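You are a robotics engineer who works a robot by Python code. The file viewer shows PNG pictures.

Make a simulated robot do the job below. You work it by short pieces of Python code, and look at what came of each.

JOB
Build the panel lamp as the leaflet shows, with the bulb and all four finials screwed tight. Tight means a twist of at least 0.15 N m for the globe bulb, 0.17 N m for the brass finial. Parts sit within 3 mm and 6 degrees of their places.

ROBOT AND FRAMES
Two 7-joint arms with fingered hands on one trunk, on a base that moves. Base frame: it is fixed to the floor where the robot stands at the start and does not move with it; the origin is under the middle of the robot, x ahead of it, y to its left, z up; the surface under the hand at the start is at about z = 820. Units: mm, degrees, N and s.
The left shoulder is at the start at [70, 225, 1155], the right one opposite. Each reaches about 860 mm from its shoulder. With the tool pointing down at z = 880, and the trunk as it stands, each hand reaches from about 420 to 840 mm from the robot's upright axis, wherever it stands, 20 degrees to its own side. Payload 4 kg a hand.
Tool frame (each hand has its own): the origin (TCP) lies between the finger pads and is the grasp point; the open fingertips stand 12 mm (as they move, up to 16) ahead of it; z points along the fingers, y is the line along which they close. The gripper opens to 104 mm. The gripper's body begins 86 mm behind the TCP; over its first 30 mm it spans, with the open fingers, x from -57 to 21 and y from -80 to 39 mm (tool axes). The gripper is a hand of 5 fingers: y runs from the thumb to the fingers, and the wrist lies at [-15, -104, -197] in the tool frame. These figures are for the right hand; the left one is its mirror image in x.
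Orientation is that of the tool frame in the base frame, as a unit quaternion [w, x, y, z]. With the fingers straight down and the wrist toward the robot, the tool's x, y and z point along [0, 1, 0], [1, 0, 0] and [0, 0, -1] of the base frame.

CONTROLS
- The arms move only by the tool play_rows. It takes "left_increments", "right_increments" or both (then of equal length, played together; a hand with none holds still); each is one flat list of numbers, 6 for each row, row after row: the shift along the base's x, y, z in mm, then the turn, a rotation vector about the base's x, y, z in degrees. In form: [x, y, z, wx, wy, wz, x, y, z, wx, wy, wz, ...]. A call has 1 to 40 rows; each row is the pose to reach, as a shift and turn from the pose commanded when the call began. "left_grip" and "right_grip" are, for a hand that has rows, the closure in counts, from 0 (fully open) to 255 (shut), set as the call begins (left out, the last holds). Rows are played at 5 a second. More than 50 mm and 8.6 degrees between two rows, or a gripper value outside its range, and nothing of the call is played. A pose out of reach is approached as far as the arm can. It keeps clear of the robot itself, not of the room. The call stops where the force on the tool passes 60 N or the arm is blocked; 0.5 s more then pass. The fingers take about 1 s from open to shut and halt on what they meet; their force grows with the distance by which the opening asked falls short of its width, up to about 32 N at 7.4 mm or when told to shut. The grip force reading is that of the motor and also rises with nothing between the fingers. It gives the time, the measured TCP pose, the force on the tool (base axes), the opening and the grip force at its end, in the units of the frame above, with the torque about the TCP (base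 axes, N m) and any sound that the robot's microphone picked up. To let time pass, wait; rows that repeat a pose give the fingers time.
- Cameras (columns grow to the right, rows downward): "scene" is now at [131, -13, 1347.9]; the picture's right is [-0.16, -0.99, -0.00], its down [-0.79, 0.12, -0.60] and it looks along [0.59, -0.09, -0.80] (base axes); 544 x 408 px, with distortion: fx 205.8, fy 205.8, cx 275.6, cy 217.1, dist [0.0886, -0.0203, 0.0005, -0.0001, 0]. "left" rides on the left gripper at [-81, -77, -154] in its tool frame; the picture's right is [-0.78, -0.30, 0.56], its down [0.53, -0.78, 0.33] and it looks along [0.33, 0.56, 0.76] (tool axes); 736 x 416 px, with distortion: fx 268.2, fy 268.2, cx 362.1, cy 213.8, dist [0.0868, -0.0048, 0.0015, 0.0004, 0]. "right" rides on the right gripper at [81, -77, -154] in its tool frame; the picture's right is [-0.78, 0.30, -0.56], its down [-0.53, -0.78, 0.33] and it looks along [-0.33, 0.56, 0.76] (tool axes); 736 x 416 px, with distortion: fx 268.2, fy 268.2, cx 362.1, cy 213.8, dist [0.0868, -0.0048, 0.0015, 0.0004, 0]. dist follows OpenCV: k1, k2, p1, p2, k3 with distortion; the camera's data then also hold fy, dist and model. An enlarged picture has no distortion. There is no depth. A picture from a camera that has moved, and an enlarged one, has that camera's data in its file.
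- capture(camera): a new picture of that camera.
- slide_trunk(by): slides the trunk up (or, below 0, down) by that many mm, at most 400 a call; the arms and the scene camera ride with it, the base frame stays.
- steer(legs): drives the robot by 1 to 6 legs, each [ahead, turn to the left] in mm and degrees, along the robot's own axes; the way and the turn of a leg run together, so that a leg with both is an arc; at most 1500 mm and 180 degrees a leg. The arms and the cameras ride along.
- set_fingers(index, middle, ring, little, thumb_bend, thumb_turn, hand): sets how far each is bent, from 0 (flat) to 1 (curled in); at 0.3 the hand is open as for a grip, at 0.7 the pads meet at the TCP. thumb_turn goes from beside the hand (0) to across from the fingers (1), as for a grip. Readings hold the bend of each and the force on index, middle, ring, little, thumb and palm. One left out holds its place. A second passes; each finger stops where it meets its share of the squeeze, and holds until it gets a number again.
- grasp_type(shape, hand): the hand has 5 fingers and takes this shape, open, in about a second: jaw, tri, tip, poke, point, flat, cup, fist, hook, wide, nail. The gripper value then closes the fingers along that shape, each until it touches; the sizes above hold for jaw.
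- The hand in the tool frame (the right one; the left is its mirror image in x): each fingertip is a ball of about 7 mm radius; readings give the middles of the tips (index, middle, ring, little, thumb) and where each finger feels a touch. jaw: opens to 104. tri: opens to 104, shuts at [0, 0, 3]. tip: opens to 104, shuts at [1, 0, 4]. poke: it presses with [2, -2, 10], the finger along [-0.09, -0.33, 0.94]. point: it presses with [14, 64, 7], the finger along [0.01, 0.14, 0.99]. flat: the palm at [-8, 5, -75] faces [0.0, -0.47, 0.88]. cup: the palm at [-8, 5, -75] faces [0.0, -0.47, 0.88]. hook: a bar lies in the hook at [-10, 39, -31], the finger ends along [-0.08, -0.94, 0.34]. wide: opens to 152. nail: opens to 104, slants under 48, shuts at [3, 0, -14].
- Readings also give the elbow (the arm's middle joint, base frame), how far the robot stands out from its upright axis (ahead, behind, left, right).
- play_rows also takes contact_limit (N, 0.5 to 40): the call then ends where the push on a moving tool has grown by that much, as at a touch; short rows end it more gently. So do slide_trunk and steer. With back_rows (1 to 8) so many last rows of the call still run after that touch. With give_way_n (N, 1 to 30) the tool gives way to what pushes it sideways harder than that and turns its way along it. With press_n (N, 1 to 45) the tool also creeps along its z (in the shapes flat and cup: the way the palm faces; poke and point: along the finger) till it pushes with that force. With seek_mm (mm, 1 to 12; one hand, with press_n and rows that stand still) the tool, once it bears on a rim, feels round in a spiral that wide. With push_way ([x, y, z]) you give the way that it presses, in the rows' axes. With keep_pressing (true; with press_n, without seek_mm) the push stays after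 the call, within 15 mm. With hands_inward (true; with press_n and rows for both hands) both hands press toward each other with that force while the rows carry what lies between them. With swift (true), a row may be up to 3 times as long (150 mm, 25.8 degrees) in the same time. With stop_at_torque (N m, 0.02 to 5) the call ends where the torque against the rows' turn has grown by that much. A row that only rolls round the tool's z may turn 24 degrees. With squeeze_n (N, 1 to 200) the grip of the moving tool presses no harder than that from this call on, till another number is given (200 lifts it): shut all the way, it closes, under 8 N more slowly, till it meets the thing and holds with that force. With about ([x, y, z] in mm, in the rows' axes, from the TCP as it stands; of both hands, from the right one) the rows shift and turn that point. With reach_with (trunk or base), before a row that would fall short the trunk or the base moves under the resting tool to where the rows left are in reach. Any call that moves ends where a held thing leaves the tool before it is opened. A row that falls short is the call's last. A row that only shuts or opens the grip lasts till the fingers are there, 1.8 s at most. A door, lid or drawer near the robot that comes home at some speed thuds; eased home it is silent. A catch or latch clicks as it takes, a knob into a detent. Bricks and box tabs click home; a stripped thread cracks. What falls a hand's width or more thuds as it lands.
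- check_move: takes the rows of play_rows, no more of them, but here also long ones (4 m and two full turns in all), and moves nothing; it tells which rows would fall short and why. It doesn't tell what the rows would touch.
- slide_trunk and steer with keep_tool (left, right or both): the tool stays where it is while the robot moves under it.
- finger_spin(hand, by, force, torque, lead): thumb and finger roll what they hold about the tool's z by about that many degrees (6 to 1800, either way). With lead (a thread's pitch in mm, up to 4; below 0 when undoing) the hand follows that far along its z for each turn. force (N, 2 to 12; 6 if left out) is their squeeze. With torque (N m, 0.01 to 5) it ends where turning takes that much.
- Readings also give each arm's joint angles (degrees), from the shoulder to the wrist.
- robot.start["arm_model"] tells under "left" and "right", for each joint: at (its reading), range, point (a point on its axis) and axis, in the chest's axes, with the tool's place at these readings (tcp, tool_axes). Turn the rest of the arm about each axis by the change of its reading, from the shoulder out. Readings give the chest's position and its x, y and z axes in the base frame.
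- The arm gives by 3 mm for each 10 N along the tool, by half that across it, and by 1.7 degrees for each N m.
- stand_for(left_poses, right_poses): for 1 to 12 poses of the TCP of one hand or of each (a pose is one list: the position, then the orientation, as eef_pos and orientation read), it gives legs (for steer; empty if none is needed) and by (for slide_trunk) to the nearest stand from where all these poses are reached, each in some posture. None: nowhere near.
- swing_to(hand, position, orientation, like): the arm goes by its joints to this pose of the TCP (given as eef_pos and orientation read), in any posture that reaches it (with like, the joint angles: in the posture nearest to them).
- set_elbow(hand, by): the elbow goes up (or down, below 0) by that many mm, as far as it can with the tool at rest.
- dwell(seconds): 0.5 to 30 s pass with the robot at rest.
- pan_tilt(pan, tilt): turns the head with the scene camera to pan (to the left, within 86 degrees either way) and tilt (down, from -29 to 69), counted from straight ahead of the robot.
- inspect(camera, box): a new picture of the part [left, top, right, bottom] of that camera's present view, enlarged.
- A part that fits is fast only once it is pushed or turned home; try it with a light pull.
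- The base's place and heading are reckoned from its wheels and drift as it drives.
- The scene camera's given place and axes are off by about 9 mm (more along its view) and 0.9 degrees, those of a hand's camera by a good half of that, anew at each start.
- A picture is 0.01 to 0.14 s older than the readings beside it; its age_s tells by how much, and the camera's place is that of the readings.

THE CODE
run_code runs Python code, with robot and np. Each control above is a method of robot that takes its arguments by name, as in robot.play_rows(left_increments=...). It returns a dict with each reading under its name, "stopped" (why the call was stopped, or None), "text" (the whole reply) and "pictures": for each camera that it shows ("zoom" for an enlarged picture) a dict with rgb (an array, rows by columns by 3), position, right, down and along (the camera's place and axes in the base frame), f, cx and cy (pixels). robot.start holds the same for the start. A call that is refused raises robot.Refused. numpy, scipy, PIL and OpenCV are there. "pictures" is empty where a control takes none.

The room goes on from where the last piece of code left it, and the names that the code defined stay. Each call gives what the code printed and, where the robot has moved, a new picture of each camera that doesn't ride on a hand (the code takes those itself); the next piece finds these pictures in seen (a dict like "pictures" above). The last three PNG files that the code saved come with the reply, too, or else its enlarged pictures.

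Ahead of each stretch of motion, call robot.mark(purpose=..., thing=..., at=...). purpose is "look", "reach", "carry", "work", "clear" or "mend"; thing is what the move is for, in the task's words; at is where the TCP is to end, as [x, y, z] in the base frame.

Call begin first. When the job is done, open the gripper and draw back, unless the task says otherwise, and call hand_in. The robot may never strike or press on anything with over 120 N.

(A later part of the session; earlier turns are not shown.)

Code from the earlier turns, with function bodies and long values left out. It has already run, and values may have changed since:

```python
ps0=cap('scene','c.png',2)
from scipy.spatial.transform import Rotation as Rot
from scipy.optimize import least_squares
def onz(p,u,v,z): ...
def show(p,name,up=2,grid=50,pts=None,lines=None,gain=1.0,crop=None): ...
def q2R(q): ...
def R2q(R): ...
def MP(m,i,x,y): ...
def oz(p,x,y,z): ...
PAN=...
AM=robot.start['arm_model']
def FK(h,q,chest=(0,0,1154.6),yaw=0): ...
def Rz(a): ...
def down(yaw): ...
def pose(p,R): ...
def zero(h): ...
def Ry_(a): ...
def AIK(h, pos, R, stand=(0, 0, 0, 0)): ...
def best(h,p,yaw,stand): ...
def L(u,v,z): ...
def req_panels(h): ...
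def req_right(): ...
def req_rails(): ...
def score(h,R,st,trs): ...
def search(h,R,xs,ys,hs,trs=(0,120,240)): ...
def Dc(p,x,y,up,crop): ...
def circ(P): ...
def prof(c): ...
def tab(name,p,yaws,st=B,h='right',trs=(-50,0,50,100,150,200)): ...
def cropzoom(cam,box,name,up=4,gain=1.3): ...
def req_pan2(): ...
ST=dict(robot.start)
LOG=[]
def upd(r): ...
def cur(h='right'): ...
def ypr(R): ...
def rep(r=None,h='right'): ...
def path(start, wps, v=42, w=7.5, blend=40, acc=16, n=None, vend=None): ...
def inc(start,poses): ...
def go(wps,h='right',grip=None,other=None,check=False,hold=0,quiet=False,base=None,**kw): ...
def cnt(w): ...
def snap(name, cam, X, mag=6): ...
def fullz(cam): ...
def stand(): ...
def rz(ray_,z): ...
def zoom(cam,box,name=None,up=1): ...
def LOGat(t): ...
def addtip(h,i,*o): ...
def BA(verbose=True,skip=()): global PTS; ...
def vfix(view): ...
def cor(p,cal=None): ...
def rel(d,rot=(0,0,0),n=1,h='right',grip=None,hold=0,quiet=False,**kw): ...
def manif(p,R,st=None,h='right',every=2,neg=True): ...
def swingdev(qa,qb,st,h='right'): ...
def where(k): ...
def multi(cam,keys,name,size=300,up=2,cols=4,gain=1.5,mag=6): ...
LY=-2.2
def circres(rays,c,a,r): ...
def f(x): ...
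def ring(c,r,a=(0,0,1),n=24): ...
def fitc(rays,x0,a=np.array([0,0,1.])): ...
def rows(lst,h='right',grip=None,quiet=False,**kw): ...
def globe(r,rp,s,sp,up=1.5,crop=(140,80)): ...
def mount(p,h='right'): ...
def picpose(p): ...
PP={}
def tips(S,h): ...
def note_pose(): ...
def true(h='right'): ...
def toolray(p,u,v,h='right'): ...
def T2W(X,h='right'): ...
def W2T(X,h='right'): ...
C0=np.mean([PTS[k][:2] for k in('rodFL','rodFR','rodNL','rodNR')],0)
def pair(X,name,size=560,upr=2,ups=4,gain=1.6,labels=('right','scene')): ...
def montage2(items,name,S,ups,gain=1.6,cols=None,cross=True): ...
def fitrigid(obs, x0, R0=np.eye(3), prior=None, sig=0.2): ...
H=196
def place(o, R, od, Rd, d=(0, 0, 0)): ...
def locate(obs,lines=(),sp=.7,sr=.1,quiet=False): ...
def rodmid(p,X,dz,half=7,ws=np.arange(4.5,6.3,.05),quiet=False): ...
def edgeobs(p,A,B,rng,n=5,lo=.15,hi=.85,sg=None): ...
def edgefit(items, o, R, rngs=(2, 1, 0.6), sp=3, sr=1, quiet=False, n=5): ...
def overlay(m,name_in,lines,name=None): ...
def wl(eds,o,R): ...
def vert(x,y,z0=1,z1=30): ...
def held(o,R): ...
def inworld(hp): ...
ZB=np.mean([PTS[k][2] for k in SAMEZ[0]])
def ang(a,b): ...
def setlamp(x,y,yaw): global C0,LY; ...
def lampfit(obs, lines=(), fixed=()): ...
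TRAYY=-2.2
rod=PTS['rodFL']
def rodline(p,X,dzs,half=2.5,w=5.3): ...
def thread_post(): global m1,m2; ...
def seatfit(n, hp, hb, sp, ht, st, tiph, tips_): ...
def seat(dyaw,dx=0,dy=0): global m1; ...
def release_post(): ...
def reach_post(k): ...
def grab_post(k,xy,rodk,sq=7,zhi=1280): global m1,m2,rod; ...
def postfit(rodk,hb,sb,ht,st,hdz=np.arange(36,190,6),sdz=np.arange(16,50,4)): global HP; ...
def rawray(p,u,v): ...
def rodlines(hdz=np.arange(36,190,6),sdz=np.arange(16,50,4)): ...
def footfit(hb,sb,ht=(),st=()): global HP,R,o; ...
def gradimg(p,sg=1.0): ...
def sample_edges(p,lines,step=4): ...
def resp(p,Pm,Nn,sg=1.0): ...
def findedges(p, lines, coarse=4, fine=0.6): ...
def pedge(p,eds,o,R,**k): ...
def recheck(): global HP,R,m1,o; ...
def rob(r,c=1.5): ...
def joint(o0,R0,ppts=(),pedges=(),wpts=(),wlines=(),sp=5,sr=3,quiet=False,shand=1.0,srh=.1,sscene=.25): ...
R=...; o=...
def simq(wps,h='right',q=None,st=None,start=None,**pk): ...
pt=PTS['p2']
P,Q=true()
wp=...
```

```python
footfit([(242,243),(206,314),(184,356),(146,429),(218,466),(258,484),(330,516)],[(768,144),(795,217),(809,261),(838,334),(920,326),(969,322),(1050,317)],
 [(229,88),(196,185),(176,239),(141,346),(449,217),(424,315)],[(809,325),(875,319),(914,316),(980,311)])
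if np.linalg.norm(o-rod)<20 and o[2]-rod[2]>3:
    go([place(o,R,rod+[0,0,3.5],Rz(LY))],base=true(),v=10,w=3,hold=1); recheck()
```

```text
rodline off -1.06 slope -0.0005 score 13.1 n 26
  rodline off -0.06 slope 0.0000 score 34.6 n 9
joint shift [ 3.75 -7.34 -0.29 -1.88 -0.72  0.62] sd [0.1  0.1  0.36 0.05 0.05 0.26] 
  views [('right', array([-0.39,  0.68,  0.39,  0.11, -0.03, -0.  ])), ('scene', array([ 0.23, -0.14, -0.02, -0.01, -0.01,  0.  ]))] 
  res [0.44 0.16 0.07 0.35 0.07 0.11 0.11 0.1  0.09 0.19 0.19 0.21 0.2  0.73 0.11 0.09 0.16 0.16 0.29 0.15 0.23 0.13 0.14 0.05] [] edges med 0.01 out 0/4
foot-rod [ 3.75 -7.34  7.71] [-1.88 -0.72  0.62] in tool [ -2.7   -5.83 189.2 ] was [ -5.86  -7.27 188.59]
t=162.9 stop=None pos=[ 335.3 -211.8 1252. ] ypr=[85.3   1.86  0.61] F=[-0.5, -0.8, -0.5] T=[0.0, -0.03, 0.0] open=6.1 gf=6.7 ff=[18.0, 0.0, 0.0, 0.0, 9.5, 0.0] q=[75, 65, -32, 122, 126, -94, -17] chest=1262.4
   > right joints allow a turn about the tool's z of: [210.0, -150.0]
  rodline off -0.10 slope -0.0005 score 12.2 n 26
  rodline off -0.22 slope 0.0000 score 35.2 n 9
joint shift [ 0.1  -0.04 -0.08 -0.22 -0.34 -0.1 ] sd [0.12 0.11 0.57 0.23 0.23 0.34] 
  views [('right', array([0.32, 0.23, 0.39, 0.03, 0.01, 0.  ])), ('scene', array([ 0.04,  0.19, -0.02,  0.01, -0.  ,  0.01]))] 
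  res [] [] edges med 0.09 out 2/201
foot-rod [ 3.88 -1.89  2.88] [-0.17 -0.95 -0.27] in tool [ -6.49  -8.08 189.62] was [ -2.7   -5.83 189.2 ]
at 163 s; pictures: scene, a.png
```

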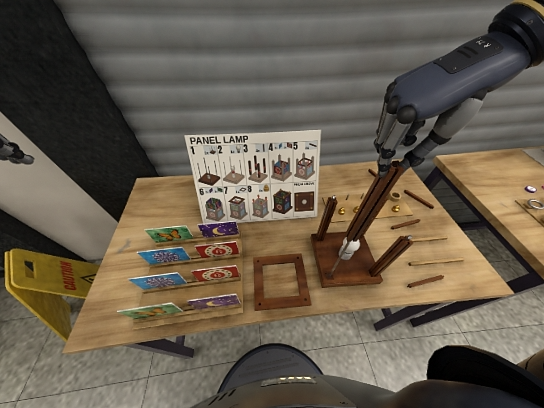

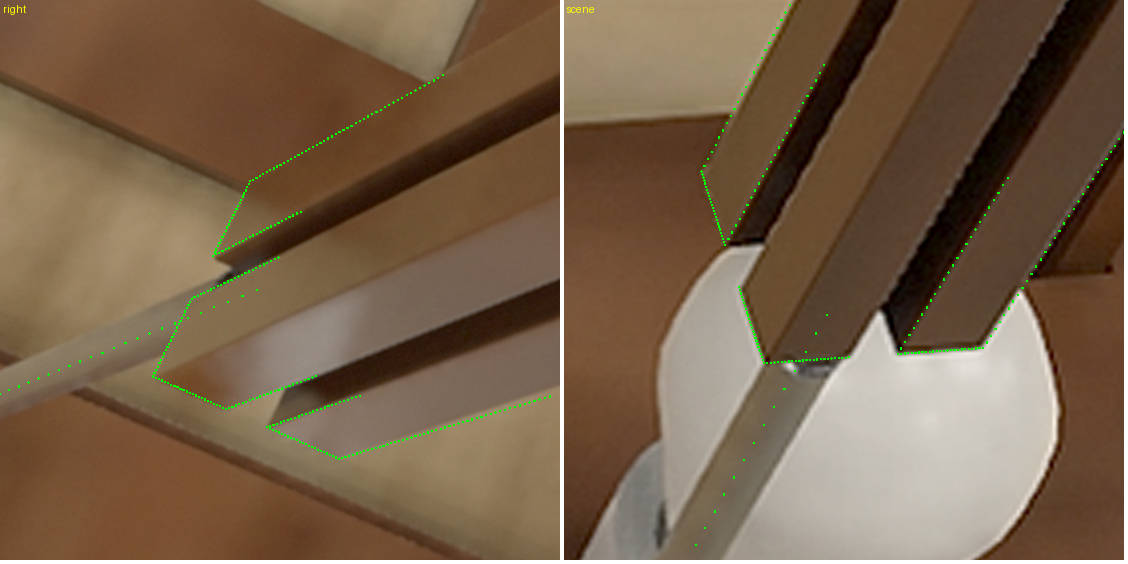

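```python
d=rod-o; rel([d[0],d[1],0.3],n=2,hold=1); recheck()
if np.linalg.norm((o-rod)[:2])<1.6: thread_post()
```

```text
t=163.6 stop=None pos=[ 330.4 -208.2 1253.6] ypr=[85.3   1.86  0.5 ] F=[-0.7, -0.2, -0.4] T=[0.0, 0.02, -0.01] open=6.1 gf=6.9 ff=[18.1, 0.0, 0.1, 0.0, 9.5, 0.1] q=[75, 65, -32, 123, 127, -94, -16] chest=1262.4
   > right joints allow a turn about the tool's z of: [210.0, -150.0]
  rodline off -0.02 slope -0.0005 score 12.7 n 26
  rodline off -0.22 slope 0.0000 score 33.6 n 9
joint shift [ 0.03 -0.01 -0.01 -0.1  -0.11  0.03] sd [0.11 0.1  0.56 0.18 0.2  0.31] 
  views [('right', array([-0.73, -0.7 ,  0.41,  0.01,  0.04, -0.  ])), ('scene', array([ 0.05,  0.18, -0.03,  0.01, -0.  ,  0.01]))] 
  res [] [] edges med 0.08 out 3/220
foot-rod [-1.85  0.7   3.33] [-0.62 -1.42 -0.19] in tool [ -6.1   -8.38 189.73] was [ -6.49  -8.08 189.62]
at 164 s; pictures: scene, a.png
```

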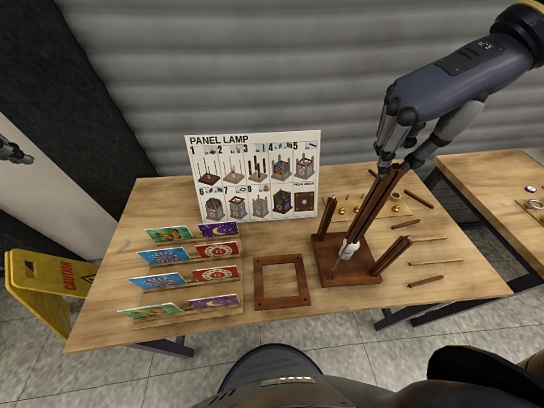

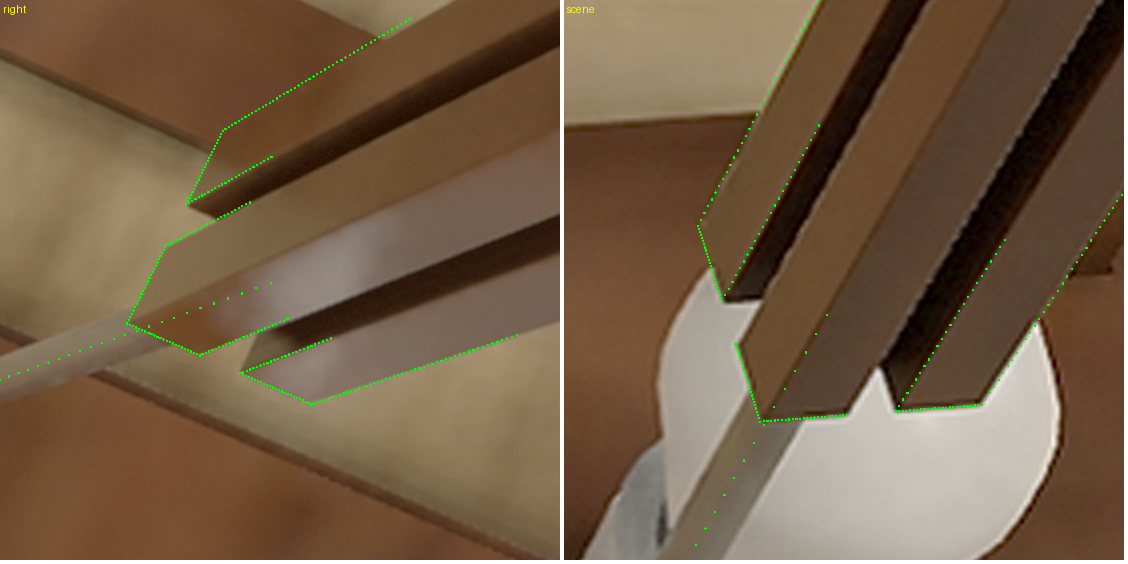

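```python
o=o+np.array([0.2,-0.05,0]); thread_post()
```

```text
t=165.7 stop=None pos=[ 332.3 -207.7 1228.5] ypr=[85.3   1.86  0.5 ] F=[0.3, 0.1, -0.6] T=[0.02, -0.01, 0.02] open=6.1 gf=6.2 ff=[18.2, 0.0, 0.0, 0.0, 9.5, 0.0] q=[70, 67, -32, 126, 125, -90, -19] chest=1262.4
   > right joints allow a turn about the tool's z of: [70.0, -160.0]
top shift [ 4.85 -2.13] down 180.52194855472794
t=168.0 stop=None pos=[ 334.6 -211.6 1047.7] ypr=[85.3   1.86  0.5 ] F=[0.6, 1.0, -0.4] T=[0.02, 0.02, 0.01] open=6.4 gf=6.1 ff=[19.5, 0.1, 0.0, 0.0, 9.5, 0.0] q=[39, 79, -40, 133, 108, -65, -39] chest=1262.4
   > right joints allow a turn about the tool's z of: [30.0, -180.0]
[[0.9, 9.1, 4.0], [-8.1, -2.7, -58.7], [-24.8, -3.7, -65.3], [-36.7, -5.4, -69.9], [-0.2, -12.1, 3.1]]
at 168 s; pictures: scene, a.png, b.png
```

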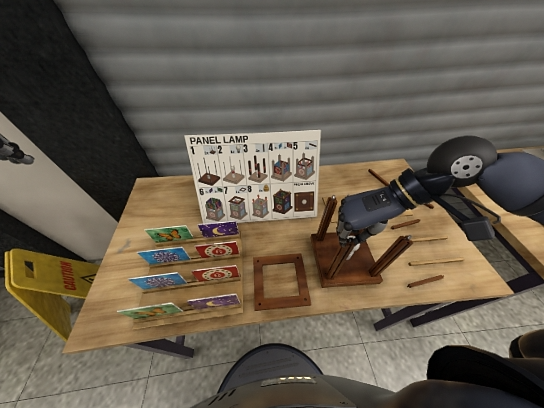

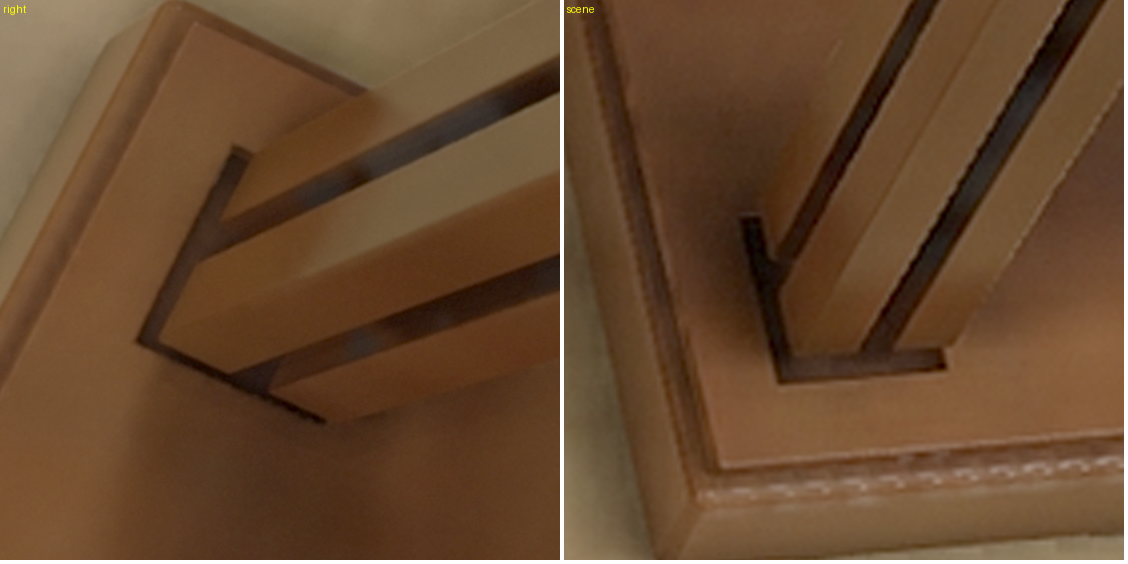

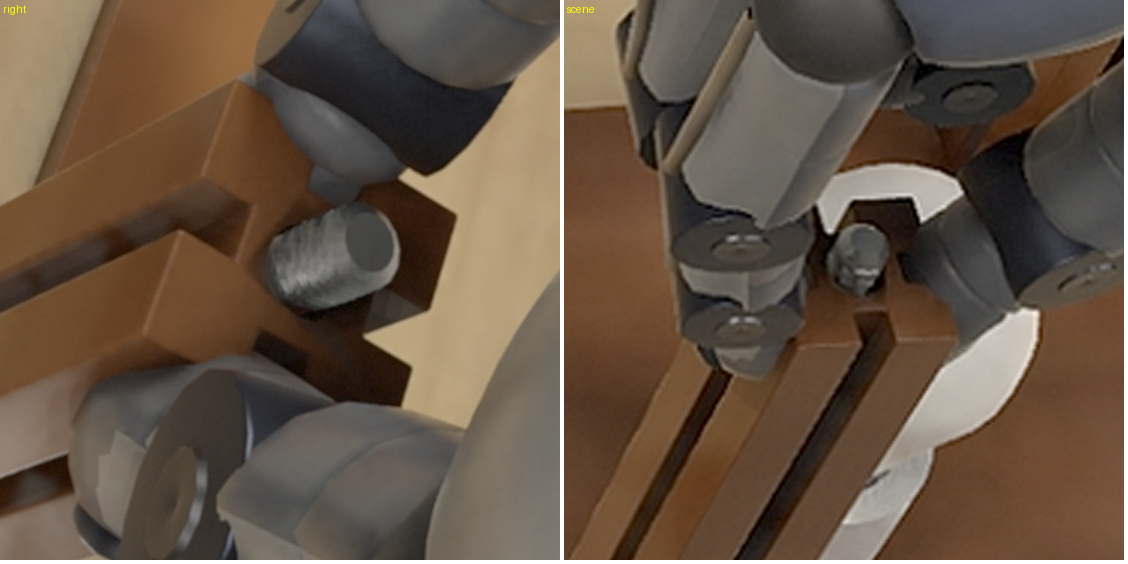

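```python
o,R=seatfit('NL',[(232,145),(135,342),(327,424)],[(252,154),(218,222),(196,264),(159,339),(229,373),(269,391),(336,422)],[(740,216),(779,384),(947,370)],
 [(237,78),(202,176),(181,229),(144,335),(458,214),(431,309)],[(799,347),(863,343),(895,342),(957,338)],(370,241),(862,243))
dy=np.degrees(Rot.from_matrix(R@Rz(-LY)).as_rotvec())[2]; print(dy)
if abs(dy)<4: seat(-dy)
```

```text
view ('right', 168.0) [-0.68 -0.43 -1.02  0.06  0.01 -0.24] res [0.21 0.06 0.27 0.03]
view ('scene', 168.0) [ 0.    0.22  0.02  0.03 -0.02  0.  ] res [0.38 0.24 0.3  0.39]
pocket yaw -3.635833960923378 -3.597962319463803 lamp -4.033959569171919
fit [ 336.03 -211.47  857.54    0.     -0.15   -0.76] res [0.56 0.08 0.03 0.24 0.02 0.04 0.38 0.08 0.11 0.19 0.17 0.34 0.3  0.4  0.43 0.17 0.31]
foot [ 0.48 -0.65  5.47] top [-0.03 -0.64 -6.72]
-0.7561343985934885
t=169.9 stop=stopped in row 7 (right hand): the force on the tool changed by as much as was asked; the commanded pose now lies on the row's line, as far along as the tool got pos=[ 337.1 -211.2 1037.9] ypr=[85.87  1.85  0.51] F=[-0.2, 0.1, 0.8] T=[-0.02, -0.01, 0.0] open=6.4 gf=6.4 ff=[19.7, 0.0, 0.0, 0.0, 10.0, 0.0] q=[38, 78, -40, 133, 107, -64, -40] chest=1262.3
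   > right joints allow a turn about the tool's z of: [30.0, -180.0]
   > stopped in row 7 (right hand): the force on the tool changed by as much as was asked; the commanded pose now lies on the row's line, as far along as the tool got
down by 8.51121355889427
at 170 s; pictures: scene, a.png
```

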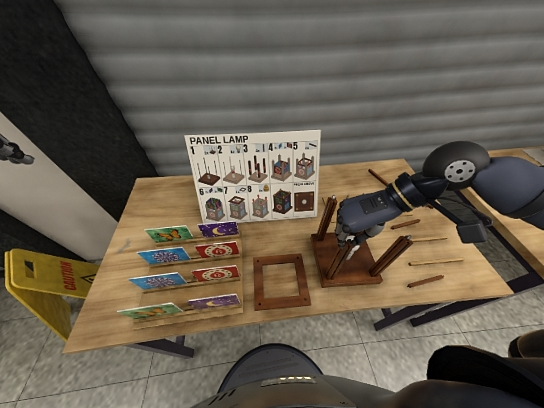

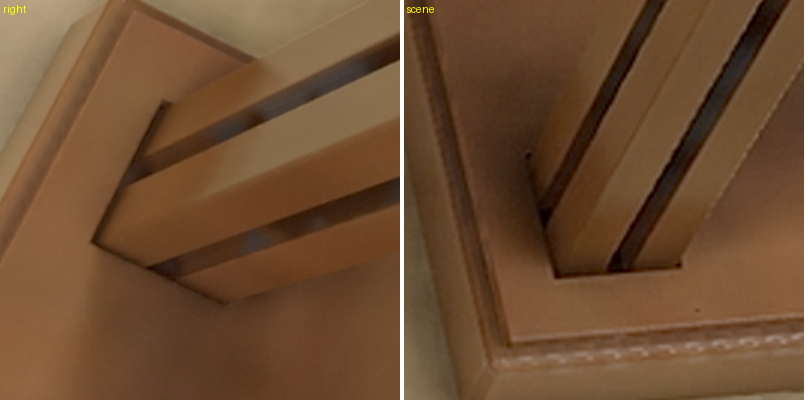

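```python
release_post()
P,Q=true(); go([([P[0],P[1],1090],down(86)),([380,-260,1140],down(70))],base=(P,Q))
m3=multi('scene',['rodNL','rodNR','rodFL','rodFR'],'b.png',size=280,up=4)
def req_low():
    R=[]
    for p in[(382,124),(458,121),(387,275),(463,272)]: R.append([[((*p,905),-2),((*p,1000),-2)]])
    for (u,v,y) in[(-65,12,LY),(65,12,LY),(-12,65,LY+90),(-12,-65,LY+90)]: R.append([[(L(u,v,z),y) for z in(932,1040,1150)]])
    return R
def req_up():
    R=[]
    for p in[(307,126),(534,119),(312,277),(539,270)]: R.append([[((*p,905),-2),((*p,1000),-2)]])
    for (u,v,y) in[(-65,12,LY),(65,12,LY),(-12,65,LY+90),(-12,-65,LY+90)]: R.append([[(L(u,v,z),y) for z in(1035,1150)]])
    return R
for nm,RQ in(('low',req_low()),('up',req_up())):
    for trs in[(110,),(200,)]:
        o_=search('right',RQ,(-280,-240,-200,-160,-120),(-50,0,50,100),(10,20,30,40,50),trs=trs); print(nm,trs); [print('  ',a) for a in o_[:5]]; print('   y<=0:',[a for a in o_ if a[1][1]<=0][:3])
```

```text
open 41.7
t=173.1 stop=None pos=[ 380.4 -260.6 1142.3] ypr=[70.08  0.19  0.43] F=[-0.5, -0.8, 0.8] T=[0.01, 0.0, 0.0] open=40.4 gf=0.0 ff=[0.0, 0.0, 0.0, 0.0, 0.1, 0.0] q=[51, 80, -32, 125, 113, -77, -26] chest=1262.4
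   > right joints allow a turn about the tool's z of: [50.0, -170.0]
low (110,)
   (21, (-280, 0, 40), [35, 41, 38, 41, 21, 42, 32, 22])
   (20, (-280, 0, 50), [33, 40, 35, 42, 21, 42, 27, 20])
   (20, (-200, 100, 20), [32, 42, 36, 34, 20, 47, 30, 20])
   (19, (-280, 50, 30), [39, 46, 38, 33, 27, 48, 30, 19])
   (19, (-240, 50, 30), [35, 41, 37, 38, 19, 46, 32, 21])
   y<=0: [(21, (-280, 0, 40), [35, 41, 38, 41, 21, 42, 32, 22]), (20, (-280, 0, 50), [33, 40, 35, 42, 21, 42, 27, 20]), (16, (-280, -50, 50), [34, 41, 35, 42, 16, 42, 31, 24])]
low (200,)
   (20, (-280, 0, 50), [40, 47, 39, 44, 20, 41, 31, 26])
   (20, (-240, 50, 50), [27, 42, 36, 42, 20, 39, 23, 23])
   (20, (-200, 100, 20), [38, 45, 33, 28, 20, 47, 36, 26])
   (19, (-240, 50, 30), [40, 47, 37, 31, 19, 47, 36, 27])
   (19, (-200, 100, 40), [22, 36, 34, 40, 19, 39, 29, 23])
   y<=0: [(20, (-280, 0, 50), [40, 47, 39, 44, 20, 41, 31, 26]), (16, (-280, -50, 50), [40, 47, 42, 22, 16, 43, 32, 28]), (14, (-240, 0, 50), [32, 45, 36, 44, 14, 39, 24, 23])]
up (110,)
   (20, (-280, 0, 50), [21, 47, 30, 27, 21, 47, 30, 20])
   (19, (-200, 100, 20), [19, 47, 32, 25, 20, 47, 30, 20])
   (17, (-280, 50, 40), [22, 50, 31, 18, 26, 44, 29, 17])
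   (16, (-240, 50, 40), [16, 45, 29, 43, 19, 41, 30, 20])
   (16, (-240, 100, 30), [18, 50, 31, 37, 25, 45, 28, 16])
   y<=0: [(20, (-280, 0, 50), [21, 47, 30, 27, 21, 47, 30, 20]), (14, (-240, 0, 50), [15, 45, 28, 45, 14, 39, 25, 20]), (13, (-240, 0, 40), [22, 46, 31, 22, 13, 38, 32, 24])]
up (200,)
   (21, (-280, 50, 50), [21, 58, 32, 23, 27, 41, 30, 21])
   (18, (-240, 50, 40), [22, 53, 32, 21, 18, 42, 28, 26])
   (18, (-200, 100, 30), [18, 52, 30, 38, 18, 39, 32, 24])
   (17, (-240, 100, 40), [17, 55, 30, 41, 25, 42, 27, 19])
   (15, (-240, 50, 50), [15, 53, 30, 45, 20, 38, 23, 23])
   y<=0: [(14, (-240, 0, 50), [21, 52, 30, 28, 14, 39, 24, 23]), (7, (-200, 0, 50), [16, 47, 28, 46, 7, 31, 17, 19]), (6, (-200, 0, 40), [23, 48, 31, 21, 6, 31, 33, 27])]
at 173 s; pictures: scene, b.png
```

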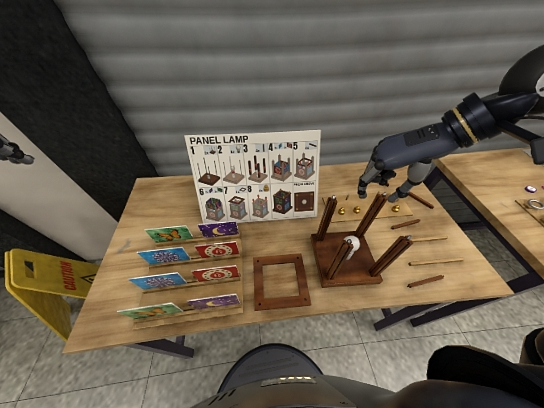

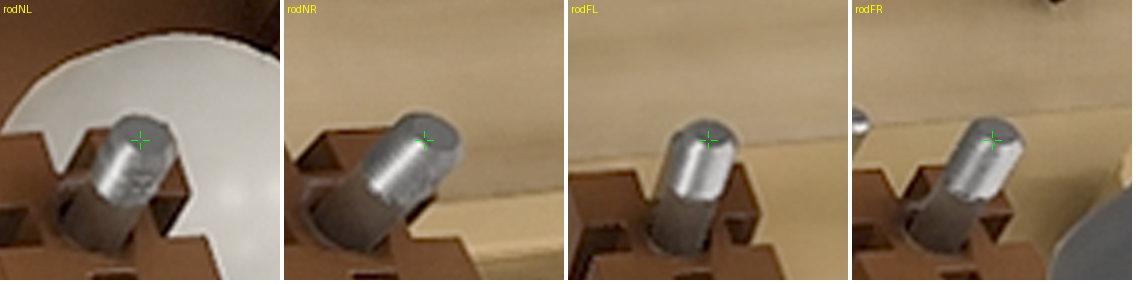

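```python
def best(h,p,yaw,stand,br=None):
    q,el,mg=AIK(h,np.array(p,float),down(yaw) if np.isscalar(yaw) else yaw,stand)
    if not len(q): return -1
    ok=(q[:,1]<88)&(np.abs(q[:,2])<100)&(q[:,3]>35)
    ok&=(q[:,5]<0) if (br or BR[h])<0 else (q[:,5]>0)
    return int(mg[ok].max()) if ok.any() else -1
BR={'right':-1,'left':-1}
def req_lowL():
    R=[]
    for p in[(382,100),(458,97),(387,251),(463,248)]: R.append([[((*p,905),-2),((*p,1000),-2)]])
    for (u,v,y) in[(-65,-12,LY),(65,-12,LY),(-12,65,LY-90),(-12,-65,LY-90)]: R.append([[(L(u,v,z),y) for z in(932,1040,1150)]])
    return R
def req_upL():
    R=[]
    for p in[(307,102),(534,95),(312,253),(539,246)]: R.append([[((*p,905),-2),((*p,1000),-2)]])
    for (u,v,y) in[(-65,-12,LY),(65,-12,LY),(-12,65,LY-90),(-12,-65,LY-90)]: R.append([[(L(u,v,z),y) for z in(1035,1150)]])
    return R
for br in(-1,1):
  BR['left']=br
  for nm,RQ in(('low',req_lowL()),('up',req_upL())):
    for trs in[(110,),(200,)]:
        o_=search('left',RQ,(-250,-200,-150,-100),(-330,-280,-230,-180),(-30,-15,0,15),trs=trs); print(br,nm,trs); [print('  ',a) for a in o_[:4]]
BR['left']=-1
```

```text
-1 low (110,)
   (32, (-250, -230, -15), [42, 60, 60, 51, 32, 40, 40, 43])
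   (32, (-200, -280, 0), [45, 63, 66, 42, 35, 32, 39, 32])
   (31, (-250, -280, -15), [46, 65, 62, 36, 31, 42, 39, 44])
   (29, (-250, -180, -15), [38, 57, 54, 60, 29, 35, 41, 34])
-1 low (200,)
   (32, (-250, -230, -15), [47, 63, 61, 33, 32, 39, 47, 37])
   (27, (-200, -180, -15), [33, 50, 49, 63, 27, 35, 51, 36])
   (27, (-150, -280, 0), [40, 57, 62, 46, 27, 34, 49, 34])
   (26, (-200, -230, -15), [37, 53, 53, 54, 26, 40, 50, 45])
-1 up (110,)
   (17, (-200, -230, -15), [17, 64, 38, 40, 27, 35, 43, 47])
   (16, (-250, -180, -30), [16, 64, 30, 42, 21, 35, 43, 47])
   (16, (-150, -230, 0), [16, 60, 35, 44, 30, 29, 43, 31])
   (14, (-150, -280, -15), [14, 58, 33, 47, 15, 34, 42, 47])
-1 up (200,)
   (19, (-200, -180, -15), [19, 58, 36, 35, 27, 39, 51, 41])
   (19, (-150, -180, 0), [19, 58, 33, 38, 26, 20, 42, 22])
   (19, (-100, -280, 0), [19, 63, 41, 35, 19, 37, 44, 43])
   (15, (-200, -180, -30), [15, 59, 35, 47, 18, 34, 45, 54])
1 low (110,)
   (20, (-250, -280, -15), [24, 22, 23, 25, 20, 30, 39, 38])
   (20, (-250, -230, -30), [21, 30, 21, 20, 20, 27, 38, 29])
   (20, (-200, -180, -15), [23, 32, 22, 21, 20, 27, 33, 27])
   (19, (-200, -280, 0), [28, 19, 24, 30, 19, 32, 44, 32])
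1 low (200,)
   (11, (-250, -180, -30), [18, 29, 16, 17, 11, 23, 38, 28])
   (11, (-150, -230, -15), [15, 22, 20, 18, 11, 16, 30, 19])
   (11, (-150, -180, -30), [11, 15, 21, 16, 13, 14, 20, 14])
   (11, (-100, -230, 0), [12, 19, 16, 15, 11, 11, 30, 20])
1 up (110,)
   (17, (-200, -230, -15), [17, 21, 21, 28, 27, 35, 36, 28])
   (16, (-250, -180, -30), [16, 28, 19, 24, 21, 35, 35, 26])
   (14, (-150, -230, 0), [16, 26, 14, 23, 30, 29, 36, 29])
   (13, (-200, -180, -15), [13, 31, 16, 26, 28, 36, 33, 27])
1 up (200,)
   (16, (-100, -280, 0), [16, 28, 25, 27, 16, 23, 34, 22])
   (12, (-150, -230, -15), [12, 35, 22, 21, 20, 26, 30, 19])
   (11, (-200, -180, -30), [11, 35, 22, 18, 18, 27, 29, 19])
   (9, (-150, -230, -30), [13, 26, 26, 20, 9, 24, 28, 14])
at 173 s; pictures: none, as the robot has not moved
```

```python
note_pose(); ZP=ZB-3+H
m4=multi('right',[L(-65,65,ZP),L(-65,-65,ZP),L(65,-65,ZP),L(65,65,ZP)],'a.png',size=560,up=2.2,cols=2,gain=1.7)
print(onz(ps0,383,326,0),onz(ps0,187,354,0),onz(ps0,422,322,0))
```

```text
[ 271.22 -666.52    0.  ] [309.4  418.11   0.  ] [ 262.94 -893.19    0.  ]
at 173 s; pictures: a.png
```

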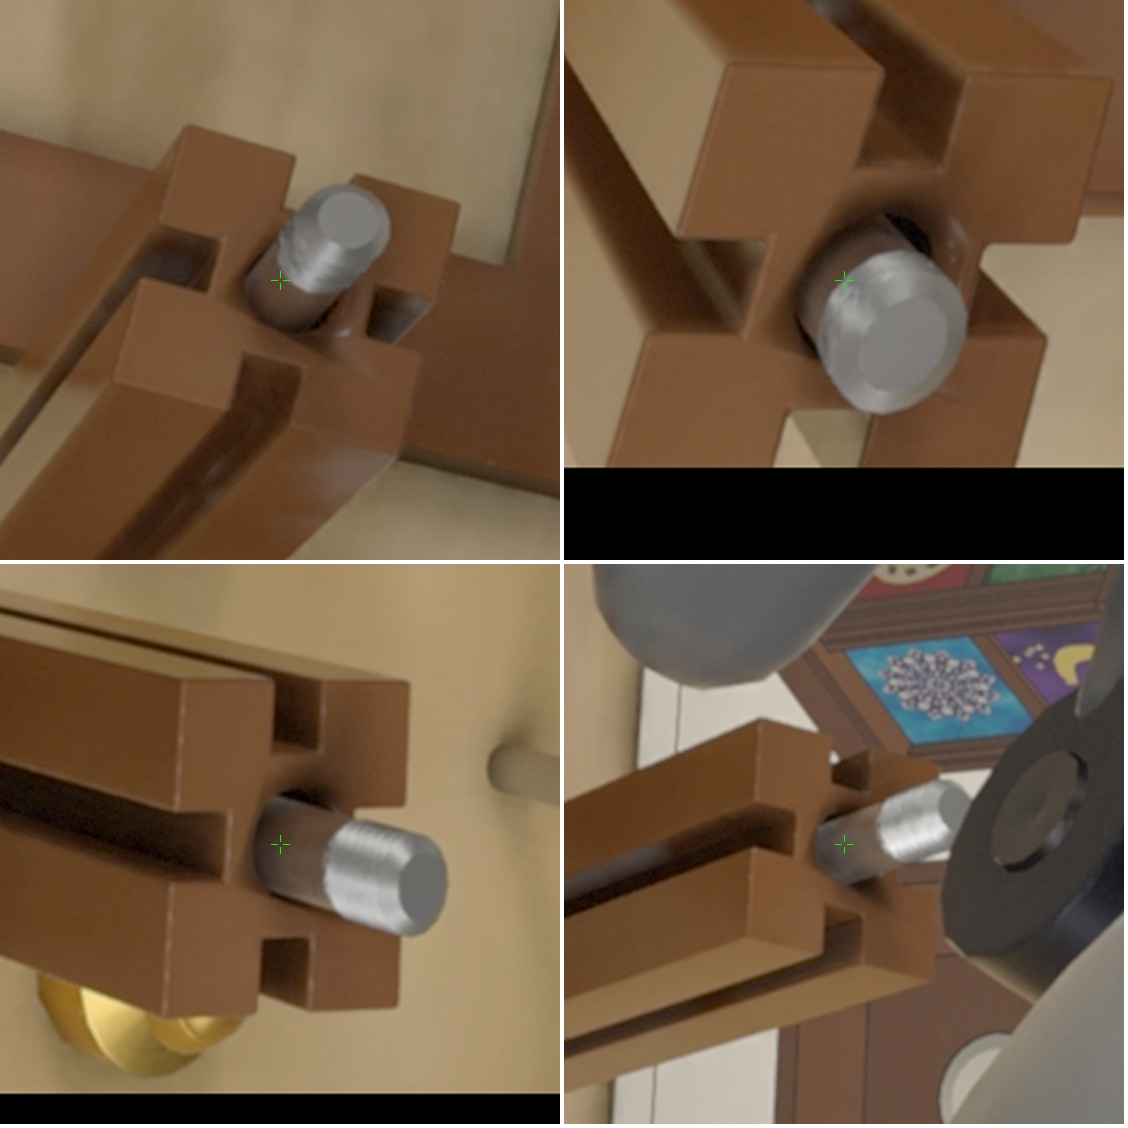

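```python
locate([('rodNL',MP(m4,0,349,219)),('rodNR',MP(m4,1,903,345)),('rodFR',MP(m4,2,422,885)),('rodFL',MP(m4,3,955,802))],sp=1.2,sr=.2)
def toL(X): return np.r_[Rz(-LY)[:2,:2]@(X[:2]-C0),X[2]]
picks={0:((-65,65),[(187,125),(460,204),(400,455),(116,383),(161,226),(143,280),(222,237),(207,292),(438,298),(421,352),(374,285),(361,337),(228,410),(291,426),(243,352),(304,367)]),
1:((-65,-65),[(729,63),(1114,78),(884,70),(968,73),(856,168),(943,172),(677,237),(649,333),(776,235),(748,338),(1073,241),(1047,337),(984,242)]),
2:((65,-65),[(184,678),(409,681),(398,1005),(166,1016),(273,679),(323,680),(273,751),(322,751),(175,810),(172,884),(230,811),(226,880),(256,1013),(310,1010),(262,938),(313,937)]),
3:((65,65),[(760,719),(747,938),(934,979),(754,803),(752,847),(796,812),(795,858),(822,954),(862,963),(824,905),(863,914)])}
for i,(c,q) in picks.items(): print(c,[tuple(np.round(toL(onz(*MP(m4,i,x,y),ZP))[:2]-c,1).tolist()) for x,y in q])
zt=PTS['moonF-'][2]; print(ZP,zt)
for k,(p,a,b) in PAN.items():
    A,B_=oz(p,*a,zt),oz(p,*b,zt); print(k,(A+B_)/2,np.linalg.norm(A-B_).round(1),ang(B_,A)-90)
```

```text
view ('right', 173.1) [-0.67  0.26 -0.64  0.01 -0.01 -0.19] res [0.23 0.08 0.14 0.31]
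(-65, 65) [(-9.3, 9.5), (10.2, 9.4), (10.2, -10.2), (-9.3, -10.1), (-9.2, 1.7), (-9.4, -2.4), (-5.1, 2.1), (-5.1, -2.1), (10.3, 1.9), (10.0, -2.4), (5.7, 1.6), (5.7, -2.4), (-1.8, -10.0), (2.5, -10.0), (-1.8, -5.7), (2.4, -5.6)]
(-65, -65) [(-9.5, 10.3), (10.1, 9.8), (-1.8, 10.1), (2.5, 10.0), (-1.9, 5.5), (2.5, 5.4), (-9.7, 2.5), (-9.7, -1.7), (-4.9, 2.5), (-5.0, -2.0), (10.0, 2.2), (9.8, -2.2), (5.5, 2.1)]
(65, -65) [(-10.3, 10.0), (9.2, 10.0), (9.4, -9.6), (-10.0, -9.7), (-2.7, 10.0), (1.6, 10.0), (-2.4, 5.6), (1.8, 5.6), (-10.3, 2.1), (-10.2, -2.2), (-5.7, 2.0), (-5.7, -2.0), (-2.6, -9.8), (1.9, -9.7), (-2.5, -5.4), (1.8, -5.5)]
(65, 65) [(-10.5, 8.9), (-10.4, -10.7), (9.4, -10.2), (-10.6, 1.2), (-10.5, -2.7), (-6.2, 1.4), (-6.0, -2.7), (-2.6, -10.5), (1.6, -10.4), (-2.7, -6.2), (1.4, -6.1)]
1045.0693094643084 916.5937265185495
bfF [538.95 255.94 916.59] 117.0 -2.0711858284225855
moF [533.63 105.65 916.59] 116.8 -1.9823444775484802
bl2 [463.36 258.75 916.59] 117.1 -1.9943182945303874
rd2 [458.29 108.14 916.59] 117.4 -2.2182677490325062
bl1 [388.08 261.48 916.59] 117.1 -1.9888614335078358
rd1 [383.15 111.38 916.59] 117.0 -2.162063806333421
bfN [312.88 264.28 916.59] 117.2 -2.0752549496006196
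moN [307.63 113.99 916.59] 117.4 -2.132260091893727
at 173 s; pictures: none, as the robot has not moved
```

```python
robot.mark(purpose='reach',thing='panel',at=[458,97,907])
r=upd(robot.steer(legs=[[-50,65],[-210,0],[-50,-65]])); rep(r); print(ST['robot x, y, heading'],stand()); rep(None,'left')
```

```text
t=180.7 stop=None pos=[ 209.7 -497.1 1140.6] ypr=[69.83  0.29  0.3 ] F=[-0.7, -0.2, -0.4] T=[-0.01, -0.01, -0.03] open=40.4 gf=0.0 ff=[0.1, 0.0, 0.1, 0.0, 0.0, 0.0] q=[51, 80, -32, 125, 113, -77, -26] chest=1261.0
[-169.9, -233.7, -0.3] (-168.8, -234.8, np.float64(-0.41252248420420584), 106.40000000000009)
t=180.7 stop=None pos=[ 233.3   94.3 1233.5] ypr=[-15.53  -0.18  -0.14] F=[0.6, -0.1, 0.4] T=[0.0, -0.03, -0.01] open=103.5 gf=0.1 ff=[0.0, 0.0, 0.1, 0.1, 0.0, 0.0] q=[88, 87, -52, 127, -84, 86, -153] chest=1261.0
at 181 s; pictures: scene
```

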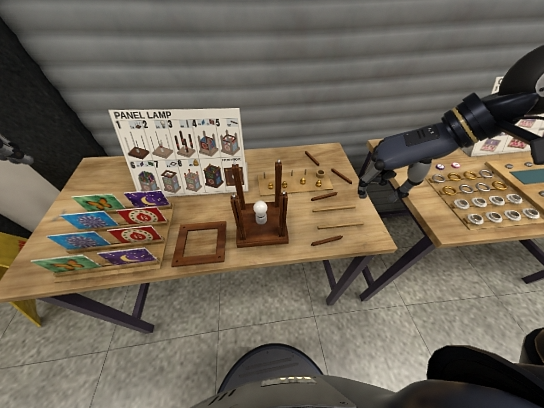

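```python
note_pose()
m3=multi('scene',['rodNL','rodNR','rodFL','rodFR','hFL','hFR','hNL','hNR'],'a.png',size=280,up=3.5)
p=fullz('left'); show(p,'b.png',grid=0,up=1.3,pts=[PTS[k] for k in('hFL','hFR','hNL','hNR','moonF-')])
m4=multi('right',['rodNL','rodNR','rodFL','rodFR','hNL','hNR','f2','f4'],'c.png',size=280,up=1.5)
```

```text
at 181 s; pictures: a.png, b.png, c.png
```

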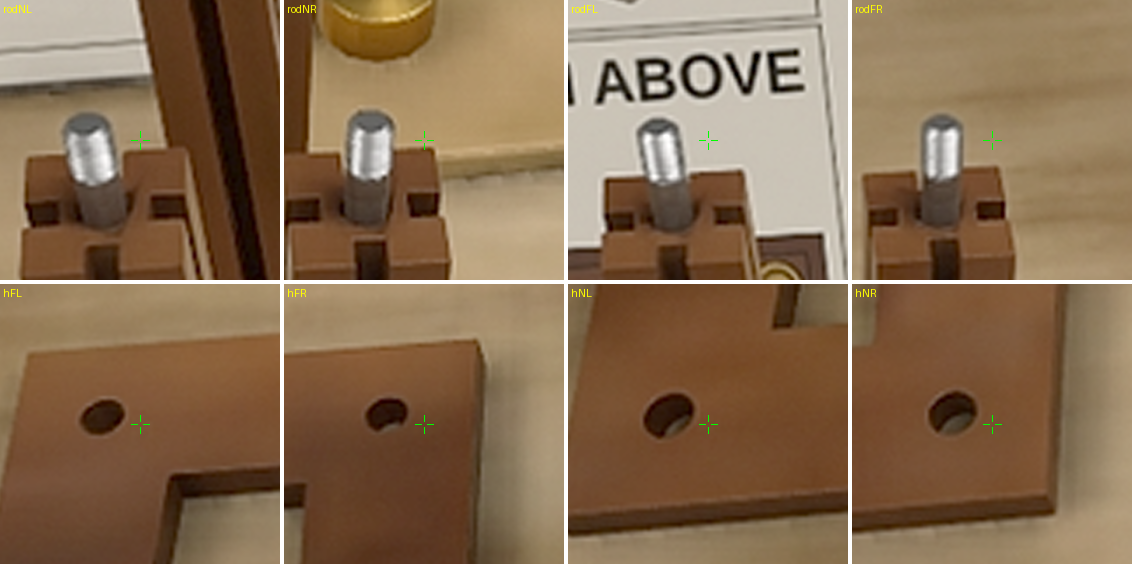

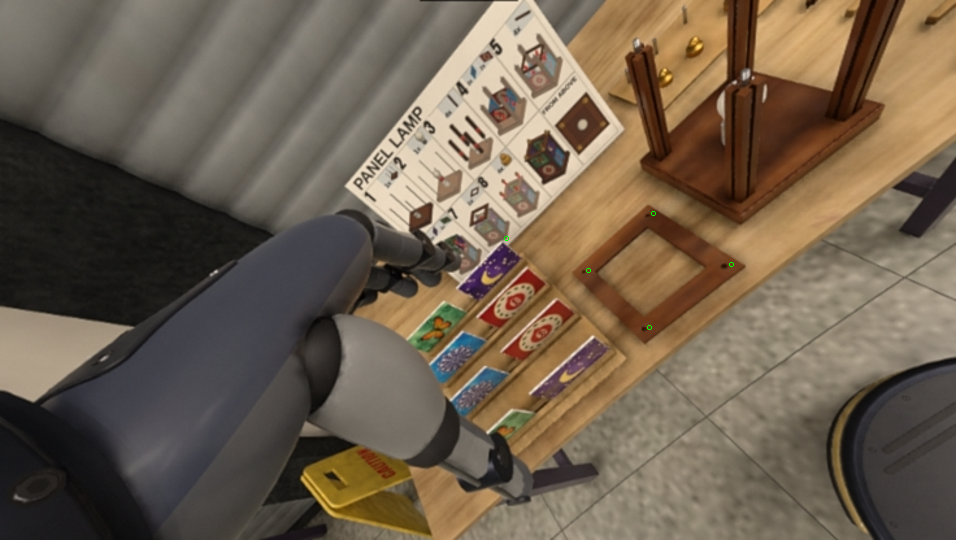

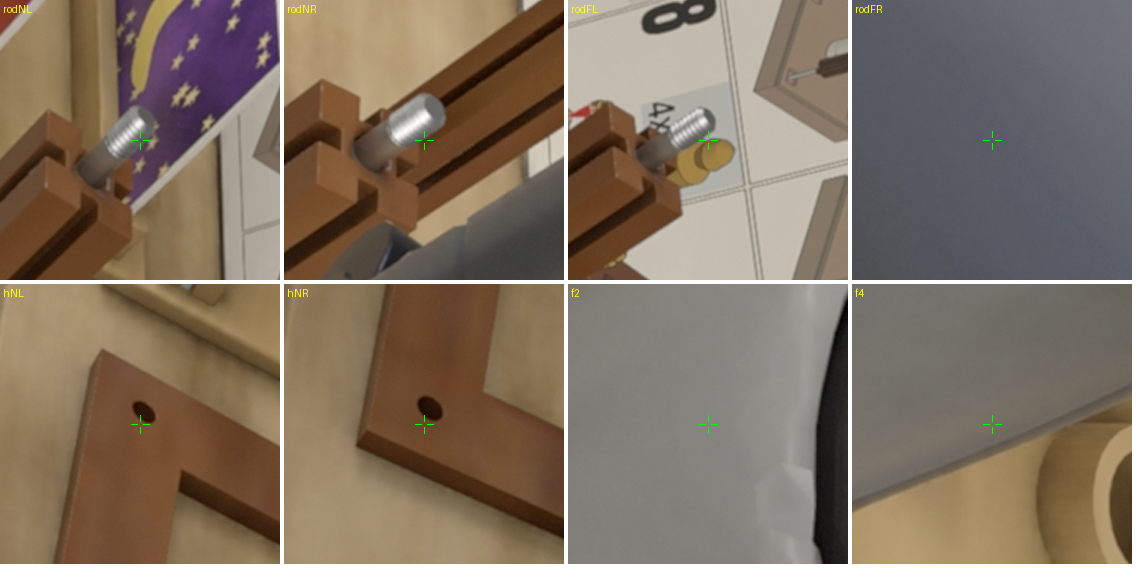

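```python
XF=[np.eye(3),np.zeros(3)]; RECENT=[]
def xpic(p,A,b):
    p['position']=A@np.array(p['position'],float)+b
    for k in('right','down','along'): p[k]=A@np.array(p[k],float)
    return p
def xread(S,A,b):
    for h in('left','right'):
        if h+'_eef_pos' in S:
            S[h+'_eef_pos']=np.round(A@np.array(S[h+'_eef_pos'],float)+b,2); S[h+'_orientation']=R2q(A@q2R(S[h+'_orientation'])); S[h+'_elbow']=np.round(A@np.array(S[h+'_elbow'],float)+b,1)
    if 'chest position' in S: S['chest position']=A@np.array(S['chest position'],float)+b; S['chest axes']=np.array(S['chest axes'])@A.T
def upd(r):
    S={k:v for k,v in r.items() if k!='pictures'}; xread(S,*XF); ST.update(S); LOG.append(S); return r
def zoom(cam,box,name=None,up=1):
    p=xpic(dict(robot.inspect(camera=cam,box=list(box))['pictures']['zoom']),*XF); p['cam']=cam; p['view']=(cam,ST['t']); return p
def cap(cam,name=None,up=1):
    p=xpic(dict(robot.capture(camera=cam)['pictures'][cam]),*XF); p['cam']=cam; p['view']=(cam,ST['t']); return p
def inc(start,poses):
    o=[]
    for p,R in poses: o+=list(np.round(XF[0].T@(p-start[0]),2))+list(np.round(XF[0].T@np.degrees(Rot.from_matrix(R@start[1].T).as_rotvec()),3))
    return [float(x) for x in o]
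def odo(p): return [round(float(x),1) for x in XF[0].T@(np.array(p,float)-XF[1])]
def mark(purpose,thing,at): robot.mark(purpose=purpose,thing=thing,at=odo(at))
def register(obs):
    rs=[(where(k),)+rawray(*ob) for k,ob in obs]
    def f(x):
        A=Rz(x[2]); return np.concatenate([np.cross(X-(A@o+[x[0],x[1],0]),A@d) for X,o,d in rs])
    s=least_squares(f,[0,0,0]); print('drift',s.x,'res',np.linalg.norm(s.fun.reshape(-1,3),axis=1))
    A,b=Rz(s.x[2]),np.array([s.x[0],s.x[1],0]); XF[0],XF[1]=A@XF[0],A@XF[1]+b
    for p in {id(ob[0]):ob[0] for k,ob in obs}.values(): xpic(p,A,b)
    xread(LOG[-1],A,b); ST.update(LOG[-1])
    for c in('left','right'): PP.pop((c,ST['t']),None)
ob=[(k,MP(m3,i,x,y)) for i,(k,x,y) in enumerate([('rodNL',86,123),('rodNR',371,120),('rodFL',658,126),('rodFR',942,122),('hFL',102,416),('hFR',387,415),('hNL',669,416),('hNR',953,413)])]
ob+=[(k,MP(m4,i,x,y)) for i,k,x,y in[(0,'rodNL',146,117),(1,'rodNR',433,108),(2,'rodFL',705,117),(4,'hNL',144,412),(5,'hNR',430,408)]]
register(ob); OBQ=ob; print(stand())
m5=multi('left',['rodNL','rodFL','hFL','hFR','hNL','hNR','moonF-','f1'],'a.png',size=280,up=2)
```

```text
drift [-1.79 -4.73 -0.24] res [0.84 0.86 0.86 1.1  0.76 0.54 0.48 0.47 0.85 0.98 1.44 0.96 1.07]
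(np.float64(-171.5820813882686), np.float64(-238.80774204003052), np.float64(-0.6552966250830055), np.float64(106.40000000000032))
at 181 s; pictures: a.png
```

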